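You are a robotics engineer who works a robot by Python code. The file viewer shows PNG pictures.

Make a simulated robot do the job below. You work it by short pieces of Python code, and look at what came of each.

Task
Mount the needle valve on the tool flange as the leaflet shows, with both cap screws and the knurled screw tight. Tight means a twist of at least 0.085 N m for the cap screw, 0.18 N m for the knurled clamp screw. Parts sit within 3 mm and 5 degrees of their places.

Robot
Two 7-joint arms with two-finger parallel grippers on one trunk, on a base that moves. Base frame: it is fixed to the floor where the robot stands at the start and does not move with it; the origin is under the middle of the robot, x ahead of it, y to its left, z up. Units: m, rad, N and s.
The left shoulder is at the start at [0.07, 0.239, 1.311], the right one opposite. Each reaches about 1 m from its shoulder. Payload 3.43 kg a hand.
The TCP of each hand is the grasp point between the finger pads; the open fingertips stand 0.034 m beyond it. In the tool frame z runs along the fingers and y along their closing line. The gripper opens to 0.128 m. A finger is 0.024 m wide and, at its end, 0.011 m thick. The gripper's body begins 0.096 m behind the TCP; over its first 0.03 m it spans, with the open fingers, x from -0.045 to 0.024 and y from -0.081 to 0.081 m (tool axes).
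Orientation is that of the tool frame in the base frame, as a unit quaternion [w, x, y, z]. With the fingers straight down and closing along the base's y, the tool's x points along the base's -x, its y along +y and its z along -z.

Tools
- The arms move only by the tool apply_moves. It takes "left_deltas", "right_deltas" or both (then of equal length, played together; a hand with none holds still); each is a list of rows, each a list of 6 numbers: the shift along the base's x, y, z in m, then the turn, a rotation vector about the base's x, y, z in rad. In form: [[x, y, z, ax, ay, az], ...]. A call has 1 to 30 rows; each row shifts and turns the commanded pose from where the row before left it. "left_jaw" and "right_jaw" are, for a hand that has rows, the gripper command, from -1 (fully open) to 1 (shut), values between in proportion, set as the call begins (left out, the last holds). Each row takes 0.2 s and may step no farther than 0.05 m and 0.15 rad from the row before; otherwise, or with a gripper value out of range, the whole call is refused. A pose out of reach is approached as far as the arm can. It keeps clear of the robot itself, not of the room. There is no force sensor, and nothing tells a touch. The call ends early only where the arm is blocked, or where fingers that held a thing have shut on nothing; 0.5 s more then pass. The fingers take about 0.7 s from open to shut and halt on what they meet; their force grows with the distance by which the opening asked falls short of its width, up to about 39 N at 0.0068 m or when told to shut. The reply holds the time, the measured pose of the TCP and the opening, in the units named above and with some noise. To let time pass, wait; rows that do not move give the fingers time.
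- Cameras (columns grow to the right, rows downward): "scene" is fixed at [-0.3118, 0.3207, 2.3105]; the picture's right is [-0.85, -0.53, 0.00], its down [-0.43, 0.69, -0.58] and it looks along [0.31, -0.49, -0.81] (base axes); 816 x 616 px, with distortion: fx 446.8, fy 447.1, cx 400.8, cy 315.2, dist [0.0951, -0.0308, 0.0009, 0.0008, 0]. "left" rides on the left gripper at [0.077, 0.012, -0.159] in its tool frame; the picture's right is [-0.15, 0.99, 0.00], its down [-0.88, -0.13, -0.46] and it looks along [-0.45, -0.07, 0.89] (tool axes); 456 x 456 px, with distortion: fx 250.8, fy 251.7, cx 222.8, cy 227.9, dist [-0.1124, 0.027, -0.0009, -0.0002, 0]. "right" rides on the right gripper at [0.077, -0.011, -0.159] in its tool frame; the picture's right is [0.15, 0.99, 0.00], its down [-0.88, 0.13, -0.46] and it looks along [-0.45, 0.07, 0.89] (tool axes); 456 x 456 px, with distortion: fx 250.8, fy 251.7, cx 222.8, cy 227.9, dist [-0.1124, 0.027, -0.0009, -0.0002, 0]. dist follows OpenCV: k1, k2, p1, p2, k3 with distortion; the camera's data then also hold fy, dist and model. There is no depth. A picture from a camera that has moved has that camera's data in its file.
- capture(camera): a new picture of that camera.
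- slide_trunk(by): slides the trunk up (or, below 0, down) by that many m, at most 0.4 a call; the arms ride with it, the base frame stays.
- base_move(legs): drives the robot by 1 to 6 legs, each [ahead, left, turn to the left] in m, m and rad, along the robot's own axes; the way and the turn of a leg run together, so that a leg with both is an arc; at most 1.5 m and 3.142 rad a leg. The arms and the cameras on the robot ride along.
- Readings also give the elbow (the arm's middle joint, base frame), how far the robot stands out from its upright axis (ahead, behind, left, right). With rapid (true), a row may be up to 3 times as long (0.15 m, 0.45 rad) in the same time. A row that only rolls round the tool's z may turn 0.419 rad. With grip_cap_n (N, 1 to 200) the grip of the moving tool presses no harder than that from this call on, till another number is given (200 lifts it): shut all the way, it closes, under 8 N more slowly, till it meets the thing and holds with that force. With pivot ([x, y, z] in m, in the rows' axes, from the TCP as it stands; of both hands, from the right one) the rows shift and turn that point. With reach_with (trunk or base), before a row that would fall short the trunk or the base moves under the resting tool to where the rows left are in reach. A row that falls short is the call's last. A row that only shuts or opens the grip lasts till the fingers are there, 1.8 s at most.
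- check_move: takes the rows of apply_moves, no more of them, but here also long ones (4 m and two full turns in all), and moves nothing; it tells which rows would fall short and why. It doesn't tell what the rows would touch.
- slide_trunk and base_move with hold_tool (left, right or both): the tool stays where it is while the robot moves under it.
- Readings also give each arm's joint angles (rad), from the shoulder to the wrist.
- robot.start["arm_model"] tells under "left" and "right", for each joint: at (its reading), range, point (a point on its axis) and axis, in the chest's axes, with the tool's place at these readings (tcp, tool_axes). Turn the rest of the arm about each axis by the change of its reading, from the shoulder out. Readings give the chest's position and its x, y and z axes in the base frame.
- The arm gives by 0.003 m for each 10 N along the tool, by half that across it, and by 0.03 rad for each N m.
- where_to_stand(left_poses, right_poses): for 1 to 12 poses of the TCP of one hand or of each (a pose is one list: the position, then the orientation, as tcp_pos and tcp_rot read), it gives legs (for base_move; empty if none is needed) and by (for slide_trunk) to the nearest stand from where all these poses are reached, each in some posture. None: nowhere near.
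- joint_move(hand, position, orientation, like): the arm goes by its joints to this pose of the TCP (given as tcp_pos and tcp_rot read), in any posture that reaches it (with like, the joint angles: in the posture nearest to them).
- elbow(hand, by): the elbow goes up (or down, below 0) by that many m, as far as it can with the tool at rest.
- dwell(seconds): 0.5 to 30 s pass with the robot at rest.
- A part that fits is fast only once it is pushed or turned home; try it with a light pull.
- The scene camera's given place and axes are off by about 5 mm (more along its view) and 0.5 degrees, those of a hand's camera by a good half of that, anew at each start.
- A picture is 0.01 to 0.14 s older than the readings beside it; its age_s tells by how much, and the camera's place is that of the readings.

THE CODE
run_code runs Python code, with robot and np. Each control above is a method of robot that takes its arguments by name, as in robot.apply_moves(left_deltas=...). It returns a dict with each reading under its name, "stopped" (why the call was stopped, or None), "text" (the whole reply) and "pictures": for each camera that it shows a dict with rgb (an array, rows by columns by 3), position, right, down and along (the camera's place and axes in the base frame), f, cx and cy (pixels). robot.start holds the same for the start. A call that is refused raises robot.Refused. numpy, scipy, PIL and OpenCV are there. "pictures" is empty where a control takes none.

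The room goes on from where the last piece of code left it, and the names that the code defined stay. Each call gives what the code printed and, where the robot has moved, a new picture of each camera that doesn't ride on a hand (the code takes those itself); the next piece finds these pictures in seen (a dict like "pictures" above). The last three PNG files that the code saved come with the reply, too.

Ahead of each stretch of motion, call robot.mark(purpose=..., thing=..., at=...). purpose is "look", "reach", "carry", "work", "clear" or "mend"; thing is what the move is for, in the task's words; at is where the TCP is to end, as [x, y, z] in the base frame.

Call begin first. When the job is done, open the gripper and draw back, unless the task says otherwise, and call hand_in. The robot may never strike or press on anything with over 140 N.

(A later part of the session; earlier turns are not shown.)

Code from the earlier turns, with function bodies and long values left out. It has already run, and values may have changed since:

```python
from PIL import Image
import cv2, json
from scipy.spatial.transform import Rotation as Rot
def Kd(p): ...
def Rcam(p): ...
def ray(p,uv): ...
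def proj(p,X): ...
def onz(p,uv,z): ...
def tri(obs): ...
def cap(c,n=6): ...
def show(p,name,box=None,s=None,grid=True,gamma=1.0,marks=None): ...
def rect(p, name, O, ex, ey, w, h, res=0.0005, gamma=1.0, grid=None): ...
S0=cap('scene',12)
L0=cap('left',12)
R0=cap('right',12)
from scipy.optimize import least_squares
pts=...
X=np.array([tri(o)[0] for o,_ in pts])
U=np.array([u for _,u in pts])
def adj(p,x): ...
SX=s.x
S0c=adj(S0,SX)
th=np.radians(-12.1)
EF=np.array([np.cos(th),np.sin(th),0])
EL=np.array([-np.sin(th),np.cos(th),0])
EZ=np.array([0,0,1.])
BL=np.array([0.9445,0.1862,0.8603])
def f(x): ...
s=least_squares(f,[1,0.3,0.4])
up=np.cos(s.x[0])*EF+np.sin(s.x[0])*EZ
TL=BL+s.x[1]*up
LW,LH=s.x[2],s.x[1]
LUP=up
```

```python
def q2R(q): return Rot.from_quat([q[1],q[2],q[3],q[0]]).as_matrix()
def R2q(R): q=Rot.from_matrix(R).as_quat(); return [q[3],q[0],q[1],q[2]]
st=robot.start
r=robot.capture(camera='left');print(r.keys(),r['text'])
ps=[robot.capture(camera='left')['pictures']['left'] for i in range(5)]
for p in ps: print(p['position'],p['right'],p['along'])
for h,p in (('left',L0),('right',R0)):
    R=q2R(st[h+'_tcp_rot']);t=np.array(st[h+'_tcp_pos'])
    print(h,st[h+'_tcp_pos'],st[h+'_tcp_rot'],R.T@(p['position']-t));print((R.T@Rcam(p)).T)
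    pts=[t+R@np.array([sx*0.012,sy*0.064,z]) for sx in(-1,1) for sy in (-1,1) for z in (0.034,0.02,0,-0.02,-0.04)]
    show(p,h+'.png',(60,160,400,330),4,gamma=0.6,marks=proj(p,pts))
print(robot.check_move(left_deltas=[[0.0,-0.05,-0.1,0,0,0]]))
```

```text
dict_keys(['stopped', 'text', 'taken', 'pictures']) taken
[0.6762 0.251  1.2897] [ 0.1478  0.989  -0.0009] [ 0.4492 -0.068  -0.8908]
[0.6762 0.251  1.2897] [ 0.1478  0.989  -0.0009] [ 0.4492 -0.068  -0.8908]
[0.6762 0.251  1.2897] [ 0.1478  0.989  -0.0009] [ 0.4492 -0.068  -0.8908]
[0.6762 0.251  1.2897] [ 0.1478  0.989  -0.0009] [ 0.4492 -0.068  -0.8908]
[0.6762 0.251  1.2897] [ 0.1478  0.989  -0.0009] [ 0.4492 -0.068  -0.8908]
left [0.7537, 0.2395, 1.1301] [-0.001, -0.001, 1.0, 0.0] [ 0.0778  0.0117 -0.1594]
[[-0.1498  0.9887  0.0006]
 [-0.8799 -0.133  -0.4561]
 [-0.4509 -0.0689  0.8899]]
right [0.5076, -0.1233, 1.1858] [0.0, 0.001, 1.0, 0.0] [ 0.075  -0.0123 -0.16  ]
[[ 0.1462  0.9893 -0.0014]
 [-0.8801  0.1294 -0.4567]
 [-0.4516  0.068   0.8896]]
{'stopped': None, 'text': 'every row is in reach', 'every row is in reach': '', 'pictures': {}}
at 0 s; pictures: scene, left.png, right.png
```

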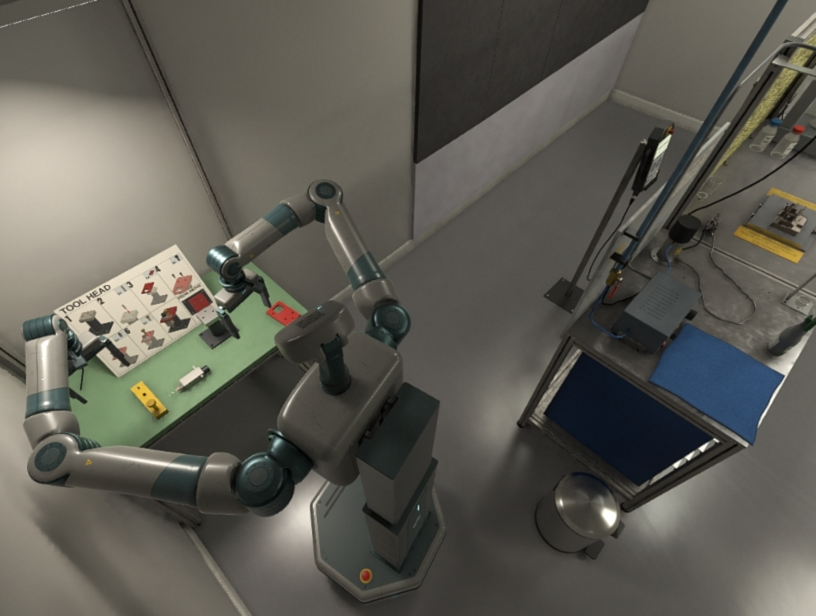

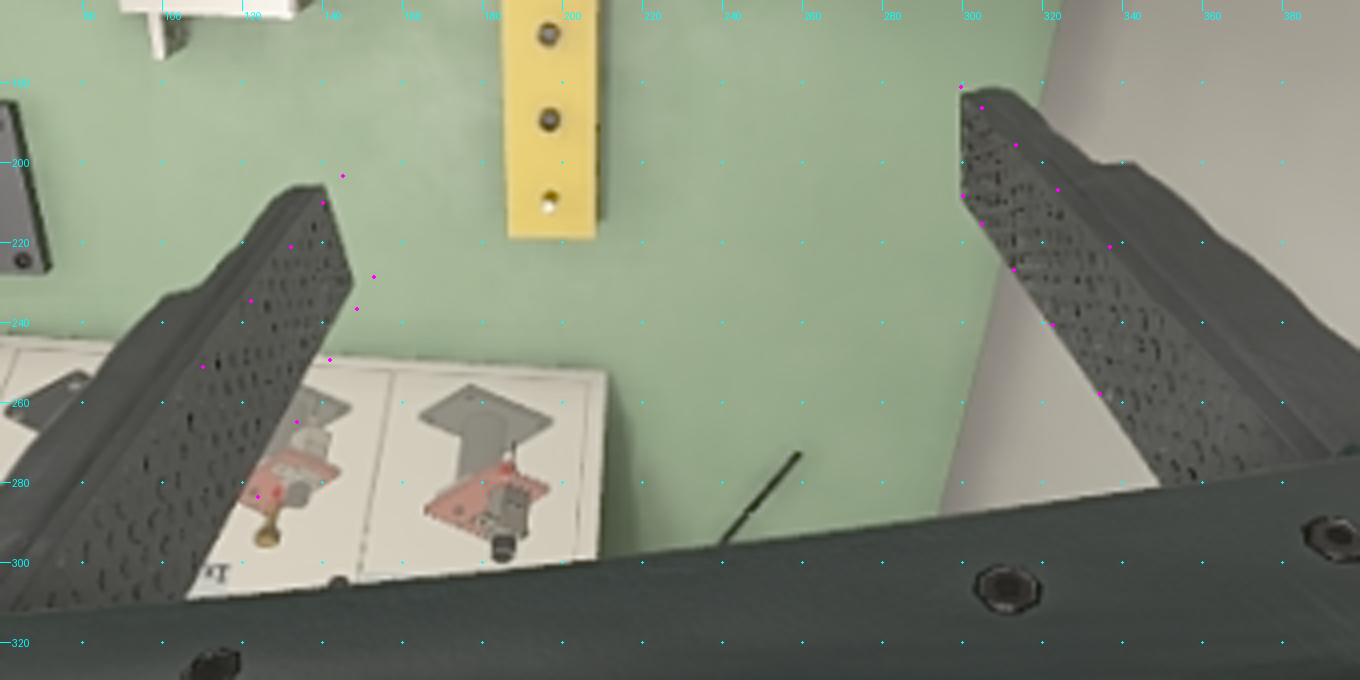

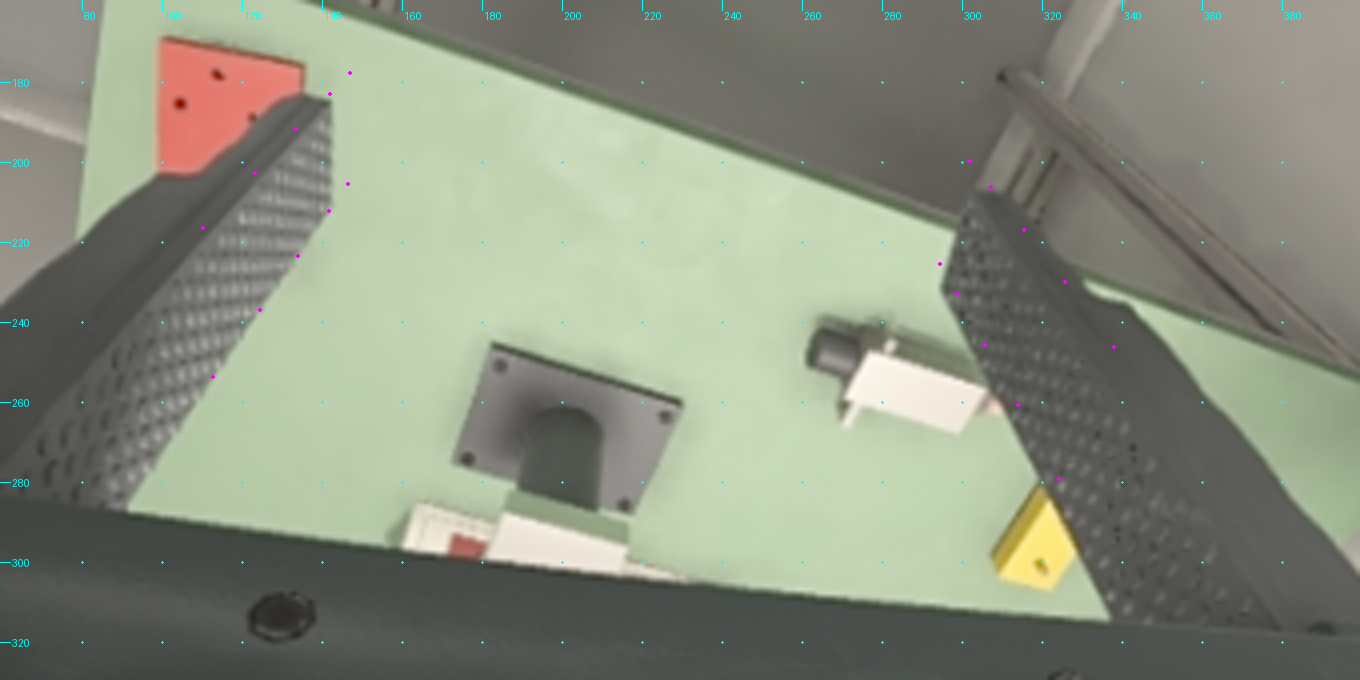

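```python
LOG=[]
ST=dict(robot.start)
def upd(r,pr=True):
    global ST
    ST={k:v for k,v in r.items() if k!='pictures'};LOG.append(ST)
    if pr:
        print('t',r.get('clock'),'stopped',r['stopped'])
        for h in('left','right'):
            print(' ',h,r[h+'_tcp_pos'],r[h+'_tcp_rot'],'w',r[h+'_gripper_width'],'q',r[h+'_joint angles'],'elbL %.3f z %.3f'%(np.dot(r[h+'_elbow'],EL),r[h+'_elbow'][2]))
    return r
V={}
def snap(h,name,n=8):
    p=cap(h,n);p['hand']=h
    if h!='scene':
        p['t']=np.array(ST[h+'_tcp_pos']);p['R']=q2R(ST[h+'_tcp_rot']);p['w']=ST[h+'_gripper_width'];p['q']=ST[h+'_joint angles']
    V[name]=p;return p
for h,p,n in (('left',L0,'L0'),('right',R0,'R0')):
    p['hand']=h;p['t']=np.array(ST[h+'_tcp_pos']);p['R']=q2R(ST[h+'_tcp_rot']);p['w']=ST[h+'_gripper_width'];V[n]=p
robot.mark(purpose='reach',thing='dowel pin',at=[0.889,0.057,1.13])
r=upd(robot.base_move(legs=[[0.135,-0.182,0]]));print(r['text'])
L1=snap('left','L1');R1=snap('right','R1')
for p in (L0,L1,R0,R1): print(p['R'].T@(p['position']-p['t']),Rot.from_matrix(p['R'].T@Rcam(p)).as_rotvec())
show(L1,'l.png',(0,0,456,330),3);show(R1,'r.png',(0,0,456,330),3)
```

```text
t 2.7 stopped None
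  left [0.8871, 0.0571, 1.1302] [-0.001, -0.001, 1.0, 0.0] w 0.1279 q [1.578, 0.496, -1.405, 1.15, 1.504, -1.726, 0.649] elbL 0.350 z 1.315
  right [0.6419, -0.3074, 1.186] [-0.001, 0.0, 1.0, 0.0] w 0.1279 q [1.901, 0.595, -1.663, 2.044, -1.29, 1.531, -1.709] elbL -0.502 z 1.426
clock: 2.7
left_tcp_pos: [0.8871, 0.0571, 1.1302]
left_tcp_rot: [-0.001, -0.001, 1.0, 0.0]
left_gripper_width: 0.1279
left_joint angles: [1.578, 0.496, -1.405, 1.15, 1.504, -1.726, 0.649]
left_elbow: [0.5951, 0.2306, 1.3155]
right_tcp_pos: [0.6419, -0.3074, 1.186]
right_tcp_rot: [-0.001, 0.0, 1.0, 0.0]
right_gripper_width: 0.1279
right_joint angles: [1.901, 0.595, -1.663, 2.044, -1.29, 1.531, -1.709]
right_elbow: [0.5578, -0.6331, 1.4263]
trunk travel left (down, up): [-0.791, 0.149]
robot x, y, heading: [0.1309, -0.1846, 0.001]
stands out: [0.808, 0.299, 0.495, 0.522]
chest position: [0.1391, -0.1825, 1.3096]
chest axes: [[1.0, 0.0006, -0.0047], [-0.0006, 1.0, -0.0002], [0.0047, 0.0002, 1.0]]
[ 0.0778  0.0117 -0.1594] [-0.3492 -0.4072  1.6852]
[ 0.0795  0.0117 -0.1599] [-0.349  -0.406   1.6825]
[ 0.075  -0.0123 -0.16  ] [-0.3918 -0.3362  1.3957]
[ 0.0767 -0.0107 -0.1583] [-0.389  -0.3367  1.3954]
at 3 s; pictures: scene, l.png, r.png
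```

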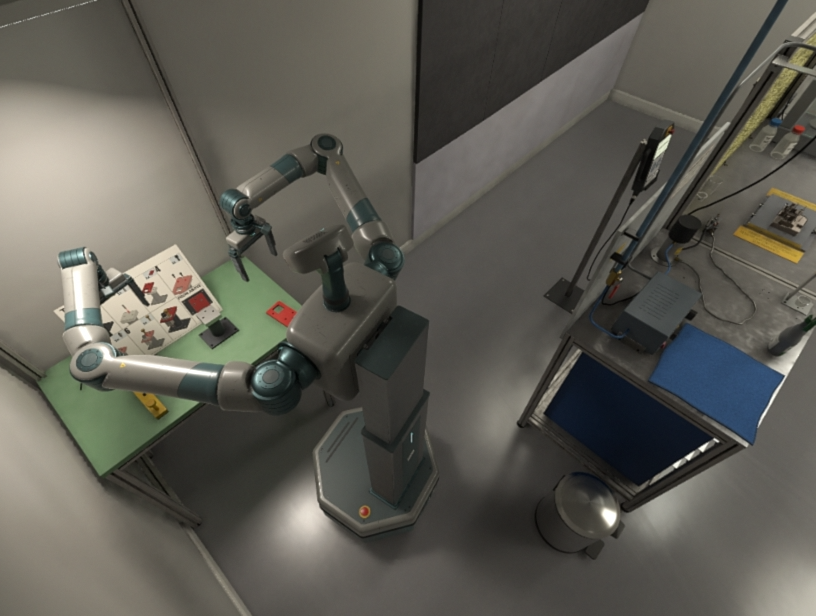

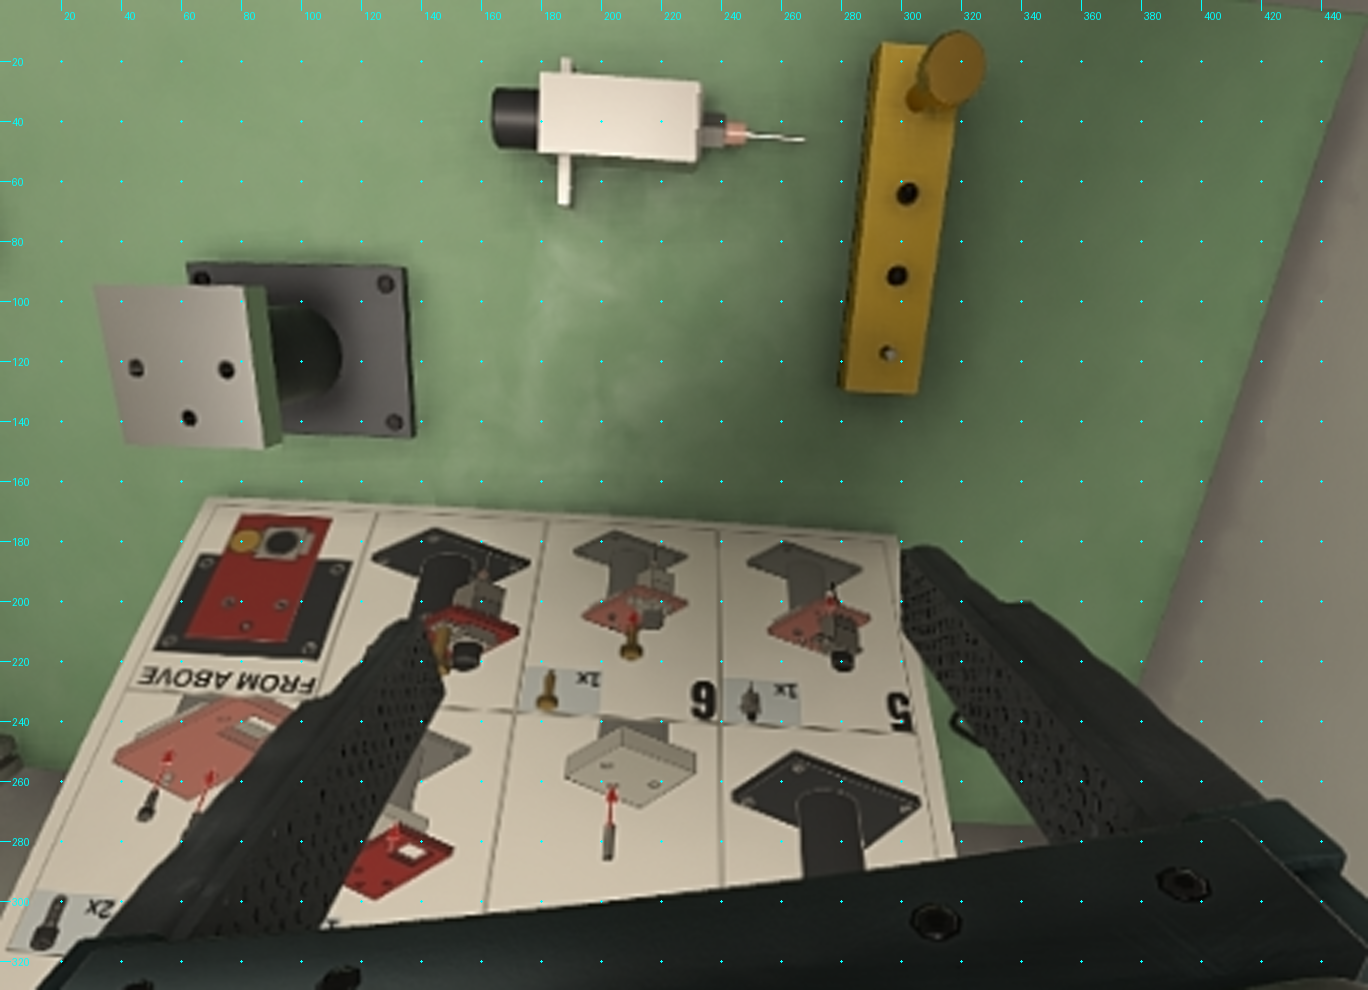

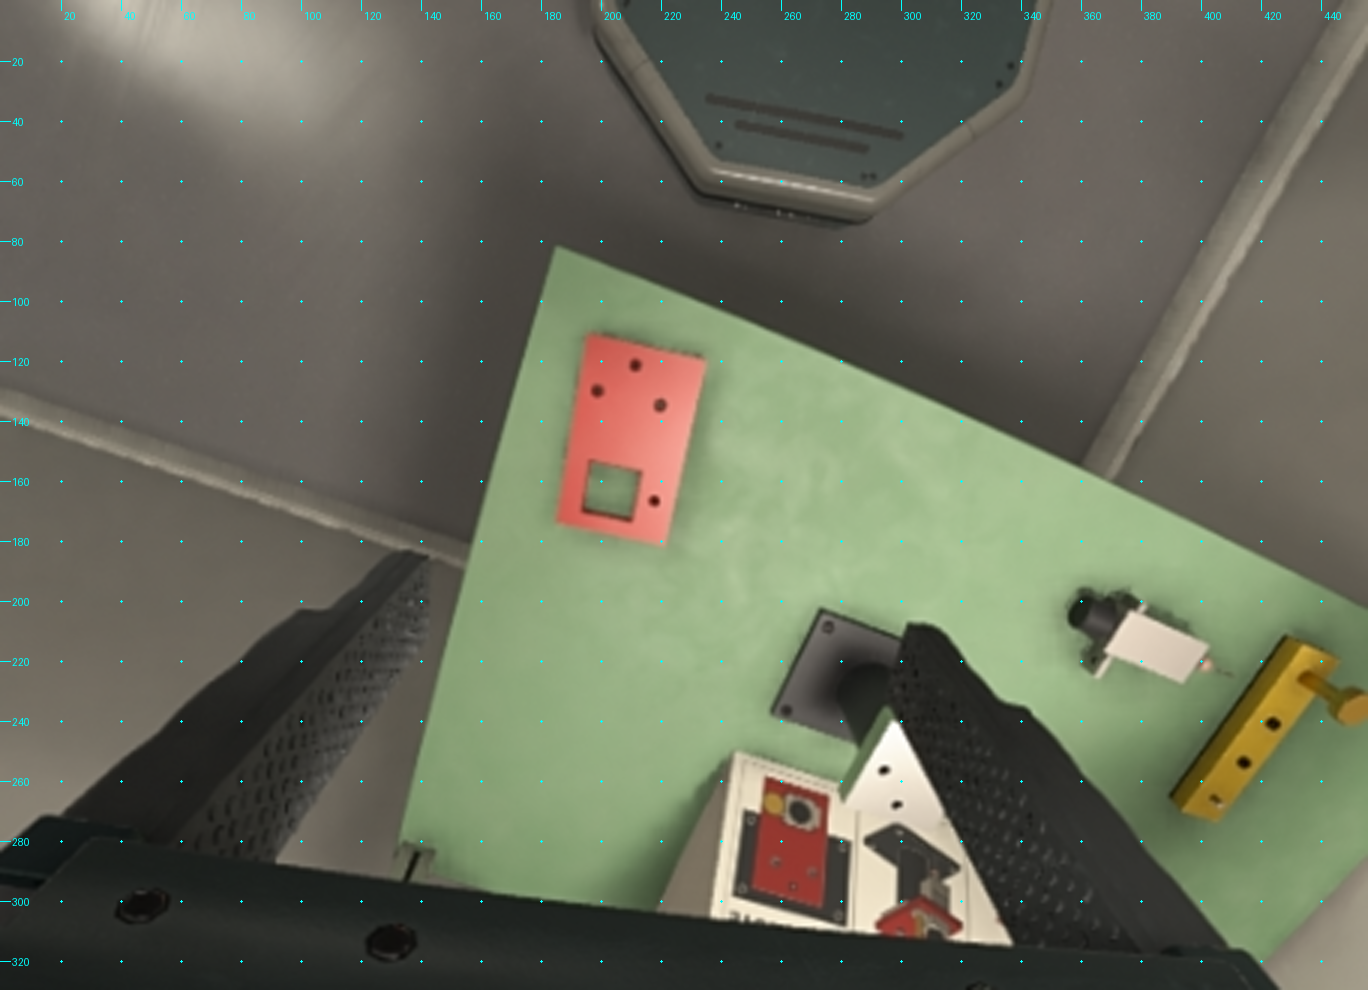

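```python
print(L1['position']-L0['position'],R1['position']-R0['position'])
print(Rot.from_matrix(Rcam(L1)@Rcam(L0).T).as_rotvec(),Rot.from_matrix(Rcam(R1)@Rcam(R0).T).as_rotvec())
for i in range(3):
    p=robot.capture(camera='left')['pictures']['left'];print(p['position'],p['right'],p['age_s'])
print(r['pictures'].keys(),seen.keys())
rect(L1,'s.png',TL,-EL,-LUP,LW,LH,0.0003);
show(L1,'l.png',(260,0,350,140),7,gamma=0.7);show(R1,'r.png',(346,180,456,285),9,gamma=0.7)
```

```text
[ 0.1317 -0.1824  0.0006] [ 0.1329 -0.1826 -0.0013]
[0.     0.0007 0.0028] [-0.0023  0.0033  0.002 ]
[0.8079 0.0686 1.2903] [ 0.145   0.9894 -0.001 ] 0.102
[0.8079 0.0686 1.2903] [ 0.145   0.9894 -0.001 ] 0.102
[0.8079 0.0686 1.2903] [ 0.145   0.9894 -0.001 ] 0.102
dict_keys([]) dict_keys(['scene'])
at 3 s; pictures: s.png, l.png, r.png
```

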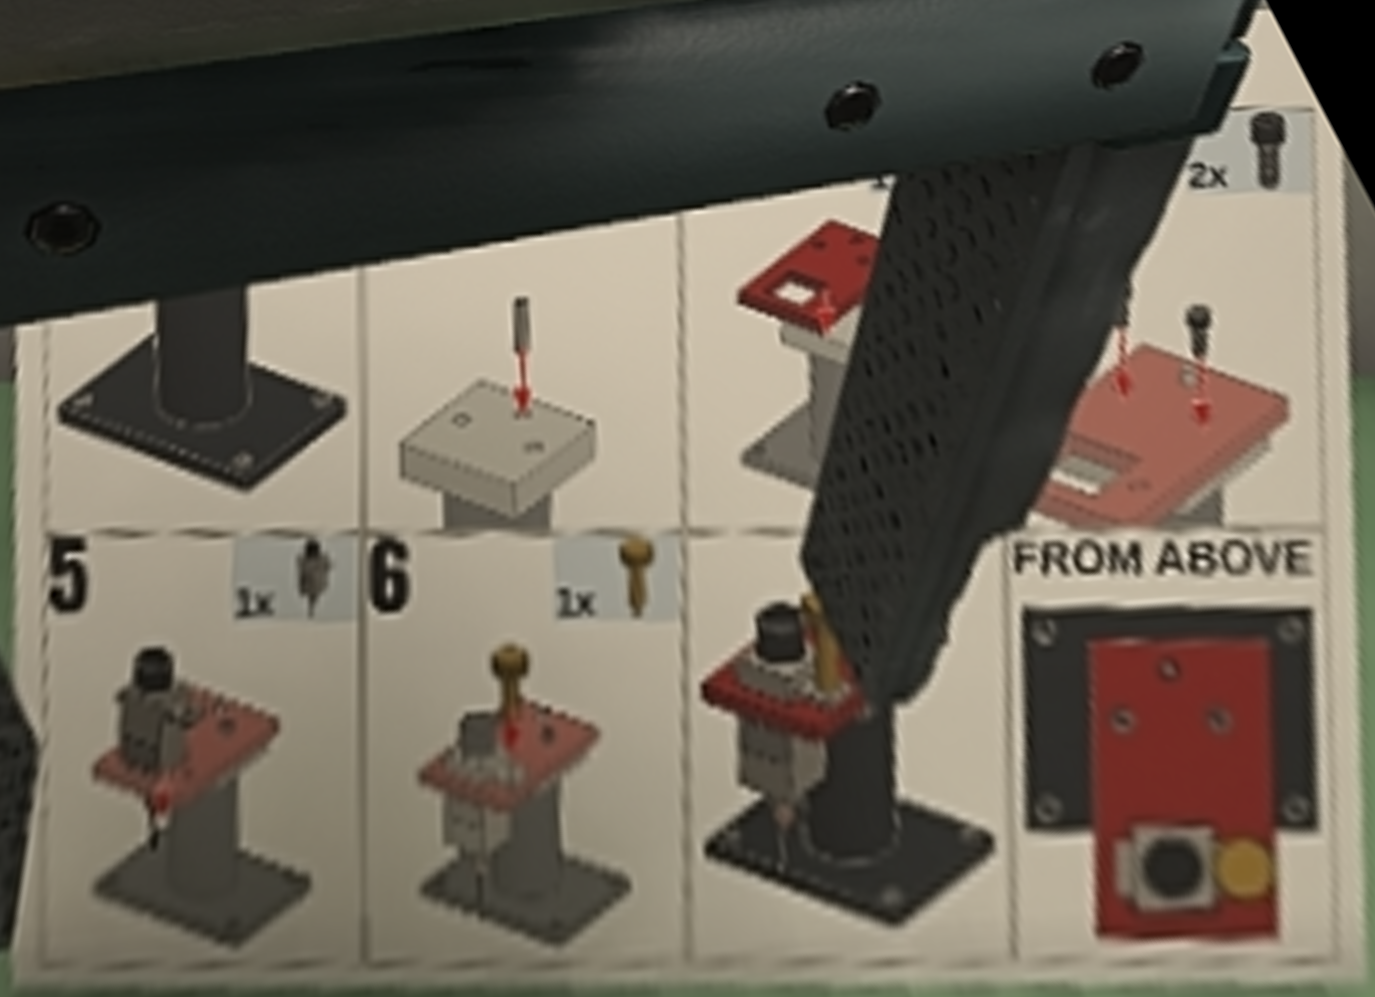

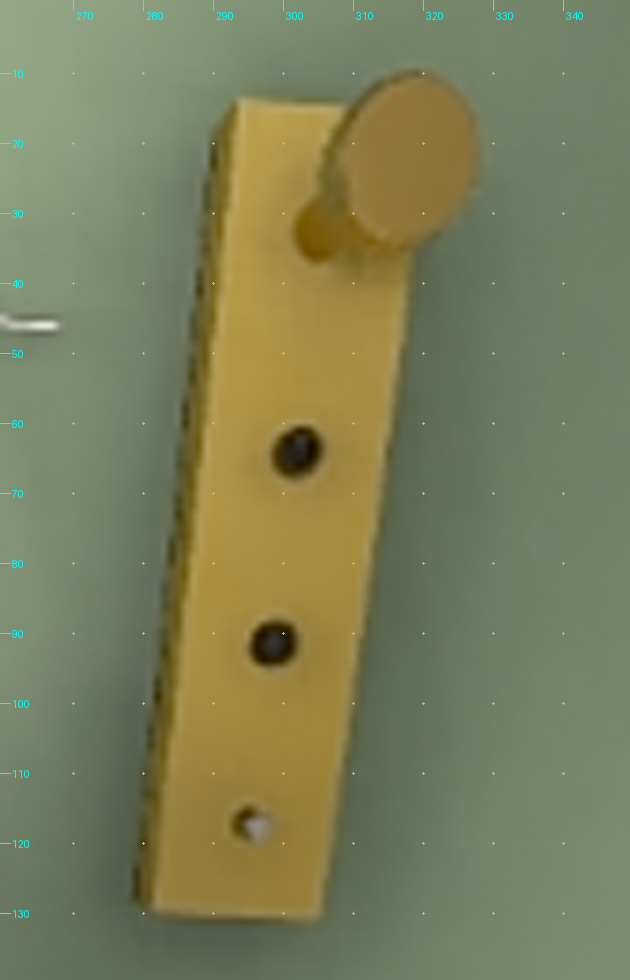

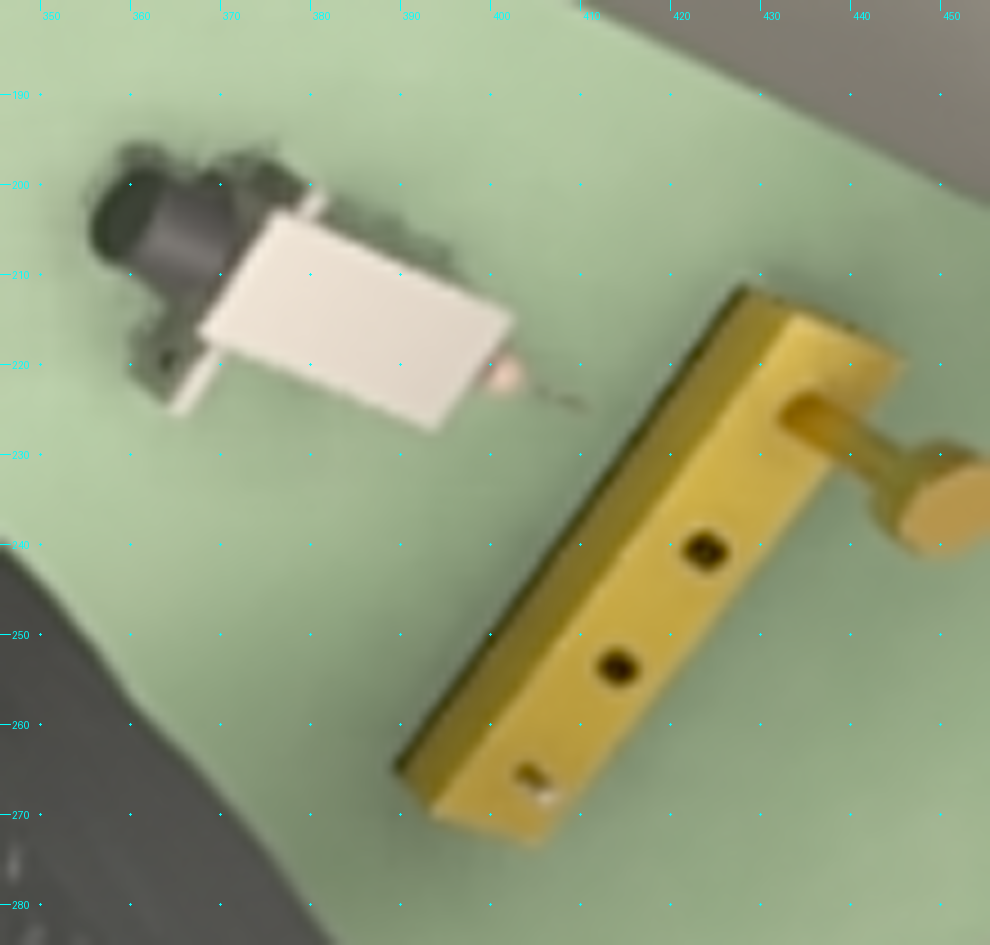

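```python
from scipy.ndimage import map_coordinates, gaussian_filter1d
def samp(p,uv):
    uv=np.asarray(uv,float)
    if 'coef' not in p:
        from scipy.ndimage import spline_filter
        p['coef']=[spline_filter(p['rgb'][...,c].astype(float),3) for c in range(3)]
    return np.stack([map_coordinates(p['coef'][c],[uv[...,1],uv[...,0]],order=3,prefilter=False,mode='mirror') for c in range(3)],-1)
def und(p,uv):
    K,d=Kd(p);return cv2.undistortPointsIter(np.array(uv,float).reshape(-1,1,2),K,d,None,K,(3,100,1e-10))[:,0]
def dis(p,uv):
    K,d=Kd(p);uv=np.array(uv,float).reshape(-1,2)
    n=np.c_[(uv[:,0]-K[0,2])/K[0,0],(uv[:,1]-K[1,2])/K[1,1],np.ones(len(uv))]
    return cv2.projectPoints(n,np.zeros(3),np.zeros(3),K,d)[0][:,0]
def edgept(p,c,n,w=1.5):
    ts=np.arange(-w-1,w+1.001,0.1);pr=samp(p,c+ts[:,None]*n)
    g=np.linalg.norm(gaussian_filter1d(pr,4,axis=0,order=1),axis=1)
    m=np.where(np.abs(ts)<=w+1e-6)[0];i=m[np.argmax(g[m])]
    if i in(m[0],m[-1]): return None,0
    d=0.5*(g[i-1]-g[i+1])/(g[i-1]-2*g[i]+g[i+1]);return c+(ts[i]+0.1*d)*n,g[i]*10
def line(p,a,b,w=1.5,t0=0.1,t1=0.9):
    A,B=und(p,[a,b]);N=max(6,int(np.linalg.norm(B-A)*(t1-t0)))
    cs=dis(p,A+np.linspace(t0,t1,N)[:,None]*(B-A));d=(np.array(b,float)-a);d/=np.linalg.norm(d);n=np.array([-d[1],d[0]])
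    e=[edgept(p,c,n,w) for c in cs];e=[x for x in e if x[0] is not None]
    E=und(p,[x[0] for x in e]);wt=np.ones(len(E))
    for it in range(8):
        m=(E*wt[:,None]).sum(0)/wt.sum();u,s,vt=np.linalg.svd((E-m)*np.sqrt(wt)[:,None],full_matrices=False);nn=vt[1];res=(E-m)@nn;wt=1/(1+(res/0.25)**2)
    return np.r_[nn,-nn@m]
def isect(p,l1,l2):
    x=np.cross(l1,l2);return dis(p,x[:2]/x[2])[0]
def quad(p,cs,w=1.5,rng=None):
    cs=np.array(cs,float)
    for it in range(2):
        ls=[line(p,cs[i],cs[(i+1)%4],w,*(rng[i] if rng else (0.1,0.9))) for i in range(4)]
        cs=np.array([isect(p,ls[i-1],ls[i]) for i in range(4)]);w=min(w,1.0)
    return cs
def corner(p,a,c,b,w=1.5):
    return isect(p,line(p,c,a,w),line(p,c,b,w))
def blob(p,c,r,w=1.5,full=False):
    c=np.array(c,float)
    an=np.linspace(0,2*np.pi,36,endpoint=False);M=np.eye(2)*r
    for it in range(3):
        E=[]
        for a in an:
            n=np.array([np.cos(a),np.sin(a)]);e,g=edgept(p,c+M@n,n,w)
            if e is not None:E.append(e)
        (x,y),(A,B),ang=cv2.fitEllipse(np.array(E,np.float32)*1.0);c=np.array([x,y]);t=np.radians(ang);Rr=np.array([[np.cos(t),-np.sin(t)],[np.sin(t),np.cos(t)]]);M=Rr@np.diag([A/2,B/2])@Rr.T
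    return (c,A,B,len(E)) if full else c
OBS={}  # (view,point)->(uv,sigma)
def ob(v,names,uvs,s=0.25):
    for n,uv in zip(names.split(),np.atleast_2d(uvs)):
        if n!='_':OBS[(v,n)]=(np.array(uv,float),s)
# order: near-right, near-left, far-left, far-right
ob('L1','fNR fNL fFL fFR',quad(L1,[(30.5,94),(80.7,94.5),(87.7,148.7),(40.5,146.7)]))
ob('L1','hR hL hP',[blob(L1,c,2.7) for c in[(44.7,122),(75,122.7),(62.3,138.7)]],0.15)
ob('L1','rNR rNL rFL rFR',quad(L1,[(293.5,13.5),(320.5,14.7),(305.3,130.7),(281.3,130)],rng=[(0.1,0.5),(0.25,0.9),(.1,.9),(.1,.9)]))
ob('L1','bNL bFL',[blob(L1,c,2.8) for c in[(127.8,94),(130.8,140)]],0.4)
ob('L1','vNR vNL vFL vFR',quad(L1,[(179.3,23.3),(233,26.7),(231.5,53.3),(178.7,50)],rng=[(0.3,0.9),(.1,.9),(.1,.7),(.1,.9)]))
ob('L1','s1 s2',[blob(L1,c,3.4) for c in[(298.7,91.3),(302,64)]],0.3)
ob('L0','rNR rNL rFL rFR',quad(L0,[(184.3,128),(209.5,128.3),(208.5,218.7),(186.5,218.7)]))
ob('L0','bNR bNL bFL',[blob(L0,c,2.3) for c in[(8.7,188.3),(57.3,190.3),(65,224.5)]],0.4)
ob('L0','vNR vNL vFL vFR',quad(L0,[(87.5,142.3),(131.5,143.5),(132.5,164),(90,162.3)],rng=[(0.3,0.9),(.1,.9),(.1,.7),(.1,.9)]))
ob('L0','s1 s2',[blob(L0,c,2.8) for c in[(196.8,189.3),(196.6,168)]],0.3)
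ob('L0','hL',[blob(L0,(3.5,235),1.8,1.0)],0.4)
ob('R0','bNR bNL bFL bFR',[blob(R0,c,1.9,1) for c in[(184.4,250.8),(225.8,263.6),(215.6,285.7),(176.2,274.2)]],0.4)
ob('R0','pP pR',[blob(R0,c,1.7,1) for c in[(113.8,178),(104.5,185.3)]],0.3)
ob('R0','vNR vNL vFL vFR',quad(R0,[(276.5,247.3),(306,256.5),(299.3,267.7),(270.7,258.7)],rng=[(0.3,0.9),(.1,.9),(.1,.7),(.1,.9)]),0.35)
ob('R0','rFR rFL',[corner(R0,(319,284),(308.5,302.8),(322,307)),corner(R0,(308.5,302.8),(322,307),(327.5,297))],0.4)
ob('R0','fNR fNL',[corner(R0,(181.5,298),(185.5,287.3),(216.3,295.7)),corner(R0,(185.5,287.3),(216.3,295.7),(215.3,302))],0.5)
ob('R1','pNR pNL pFL pFR',quad(R1,[(195.3,110.3),(234.7,119.3),(221.3,181),(184.7,173.3)]))
ob('R1','pP pR pL pK',[blob(R1,c,2,1) for c in[(211.2,121),(198.5,129.5),(219.5,134.5),(217.4,166.3)]],0.2)
ob('R1','bNR bFR',[blob(R1,c,1.9,1) for c in[(275.3,208.3),(261.5,236.2)]],0.4)
ob('R1','hR hP',[blob(R1,c,1.7,1) for c in[(294,256),(298.2,267.6)]],0.2)
ob('R1','vNR vNL vFL vFR',quad(R1,[(376.3,202.7),(402.7,214.7),(393.7,227.7),(367.3,216.3)],rng=[(0.3,0.9),(.1,.9),(.1,.7),(.1,.9)]),0.35)
ob('R1','rNR rNL rFL rFR',quad(R1,[(433.5,214),(446.3,219.3),(405.5,274),(393,269.7)],rng=[(0.1,0.9),(0.3,0.9),(.1,.9),(.1,.9)]),0.35)
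ob('R1','s1 s2',[blob(R1,c,2.3,1) for c in[(414.2,253.7),(423.8,240.7)]],0.3)
for v in('L1','R1','L0'):
    show(V[v],v+'.png',(0,0,456,310),3,marks=[o[0] for k,o in OBS.items() if k[0]==v],grid=False)
for n in sorted({k[1] for k in OBS}):
    o=[(V[k[0]],OBS[k][0]) for k in OBS if k[1]==n]
    if len(o)>1:print(n,*tri(o))
```

```text
bFL [ 0.8402 -0.0917  0.8615] [0.0003, 0.0011, 0.0014]
bFR [ 0.8198 -0.1929  0.8592] [0.0017, 0.0017]
bNL [ 0.7708 -0.0769  0.8607] [0.0002, 0.001, 0.001]
bNR [ 0.7497 -0.178   0.8592] [0.0004, 0.0015, 0.0012]
fNL [ 0.7707 -0.0965  0.9734] [0.0014, 0.0014]
fNR [ 0.7579 -0.1587  0.9735] [0.0012, 0.0012]
hL [ 0.7987 -0.1142  0.9727] [0.0003, 0.0003]
hP [ 0.8146 -0.1396  0.97  ] [0.0005, 0.0005]
hR [ 0.791  -0.1549  0.9702] [0.0005, 0.0005]
pP [ 0.5997 -0.3339  0.8586] [0.0008, 0.0008]
pR [ 0.6181 -0.3552  0.8569] [0.001, 0.001]
rFL [0.8673 0.194  0.8675] [0.0011, 0.0007, 0.0028, 0.0022]
rFR [0.8606 0.155  0.8679] [0.0003, 0.0006, 0.0031, 0.0027]
rNL [0.7107 0.223  0.8657] [0.001, 0.0004, 0.0008]
rNR [0.704  0.1839 0.8645] [0.0005, 0.0004, 0.0003]
s1 [0.8071 0.1852 0.8677] [0.0008, 0.0004, 0.0005]
s2 [0.77   0.192  0.8678] [0.0007, 0.0004, 0.0005]
vFL [0.7452 0.0899 0.8775] [0.0011, 0.0015, 0.0025, 0.0013]
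vFR [0.7297 0.0164 0.8793] [0.0013, 0.0005, 0.0019, 0.0016]
vNL [0.7126 0.096  0.8795] [0.0006, 0.0007, 0.0019, 0.0016]
vNR [0.6969 0.0236 0.8785] [0.0011, 0.0007, 0.0017, 0.0014]
at 3 s; pictures: L1.png, R1.png, L0.png
```

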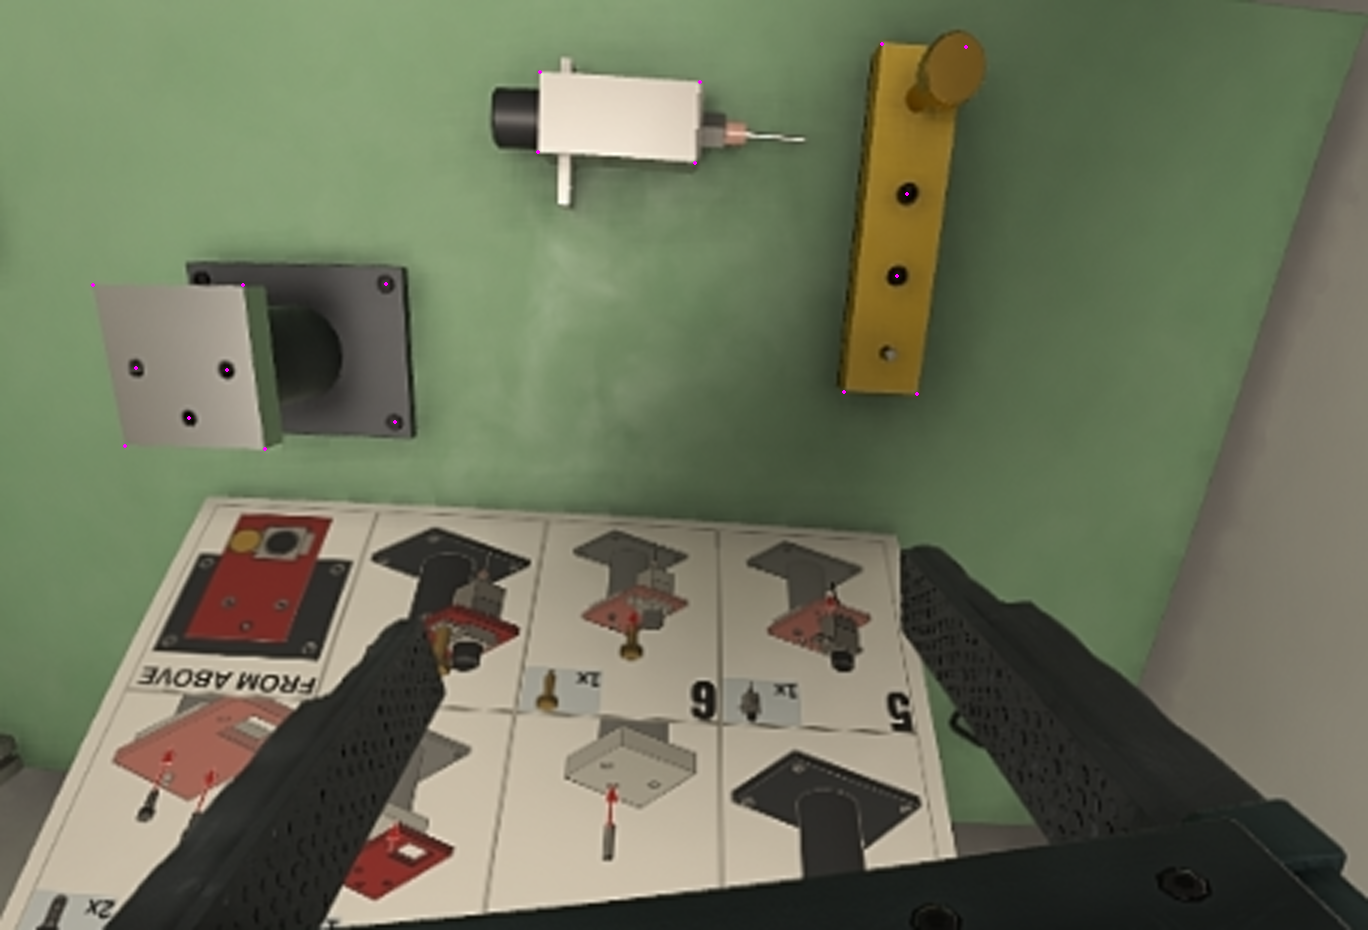

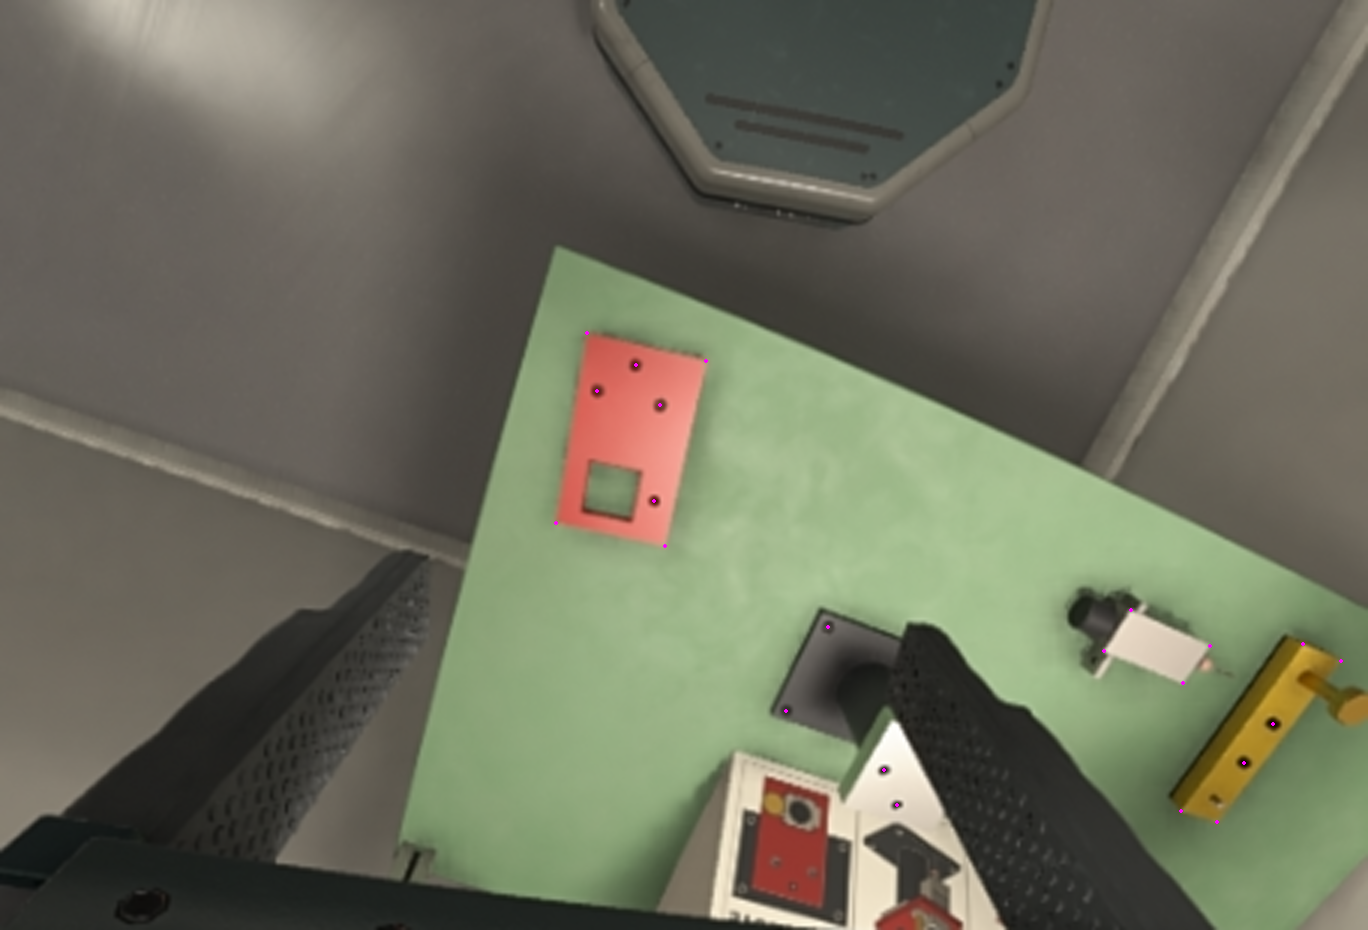

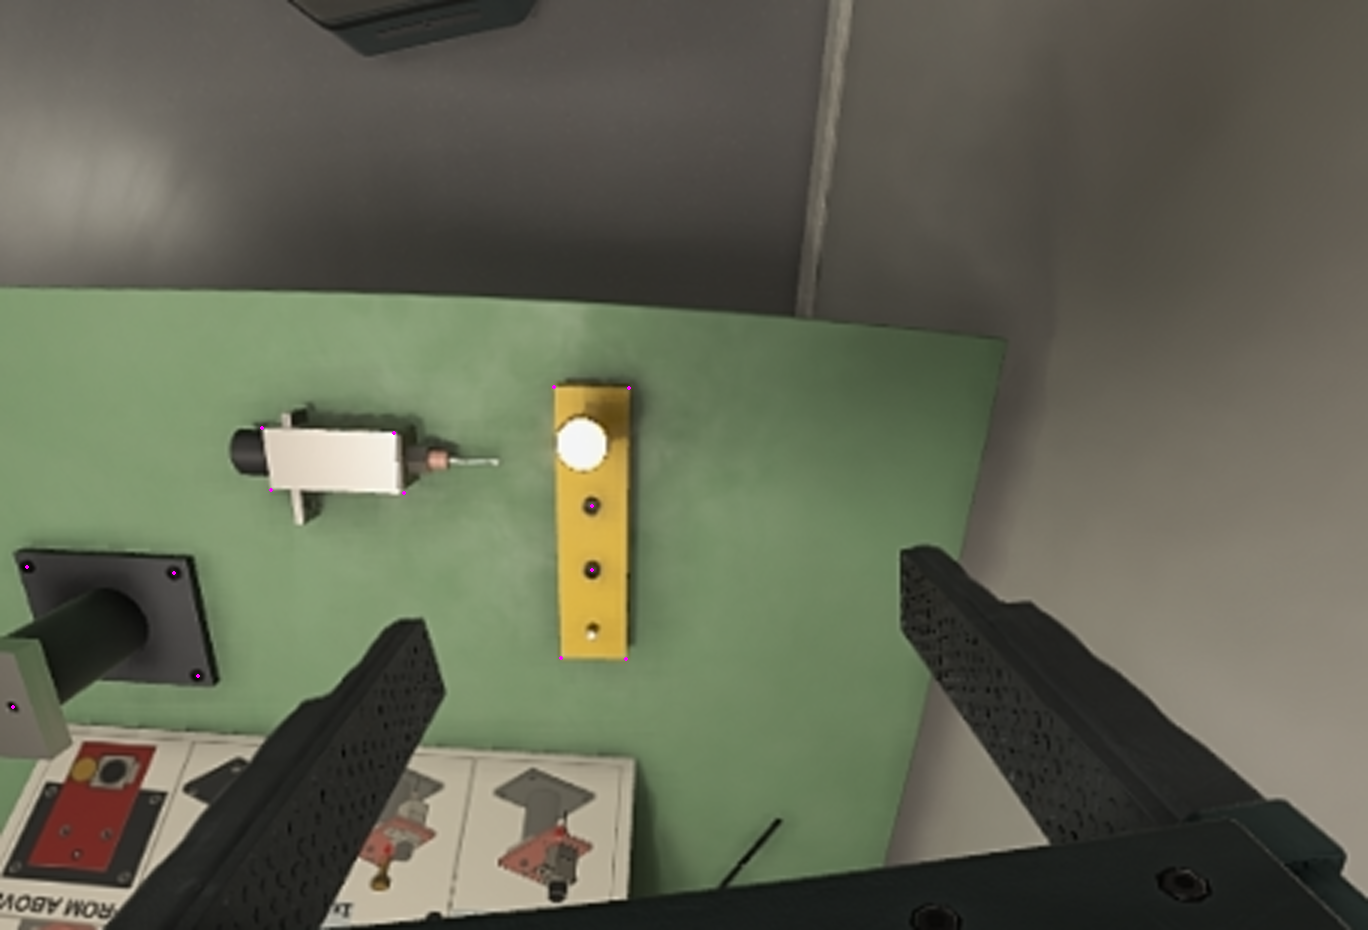

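```python
def multi(items,name,s,gamma=0.6):
    ims=[]
    for it in items:
        p,box=it[:2]
        show(p,'/tmp/_t.jpg.bmp',box,s,gamma=gamma,marks=it[2] if len(it)>2 else None);ims.append(Image.open('/tmp/_t.jpg.bmp').copy())
    W=sum(i.width for i in ims);H=max(i.height for i in ims);I=Image.new('RGB',(W,H));x=0
    for i in ims:I.paste(i,(x,0));x+=i.width
    I.save(name)
multi([(L0,(110,190,165,260)),(L0,(285,170,340,240))],'l.png',12)
multi([(R0,(105,170,160,240)),(R0,(280,195,335,265))],'r.png',12)
show(L0,'s.png',(0,250,456,456),3,gamma=0.5)
```

```text
at 3 s; pictures: l.png, r.png, s.png
```

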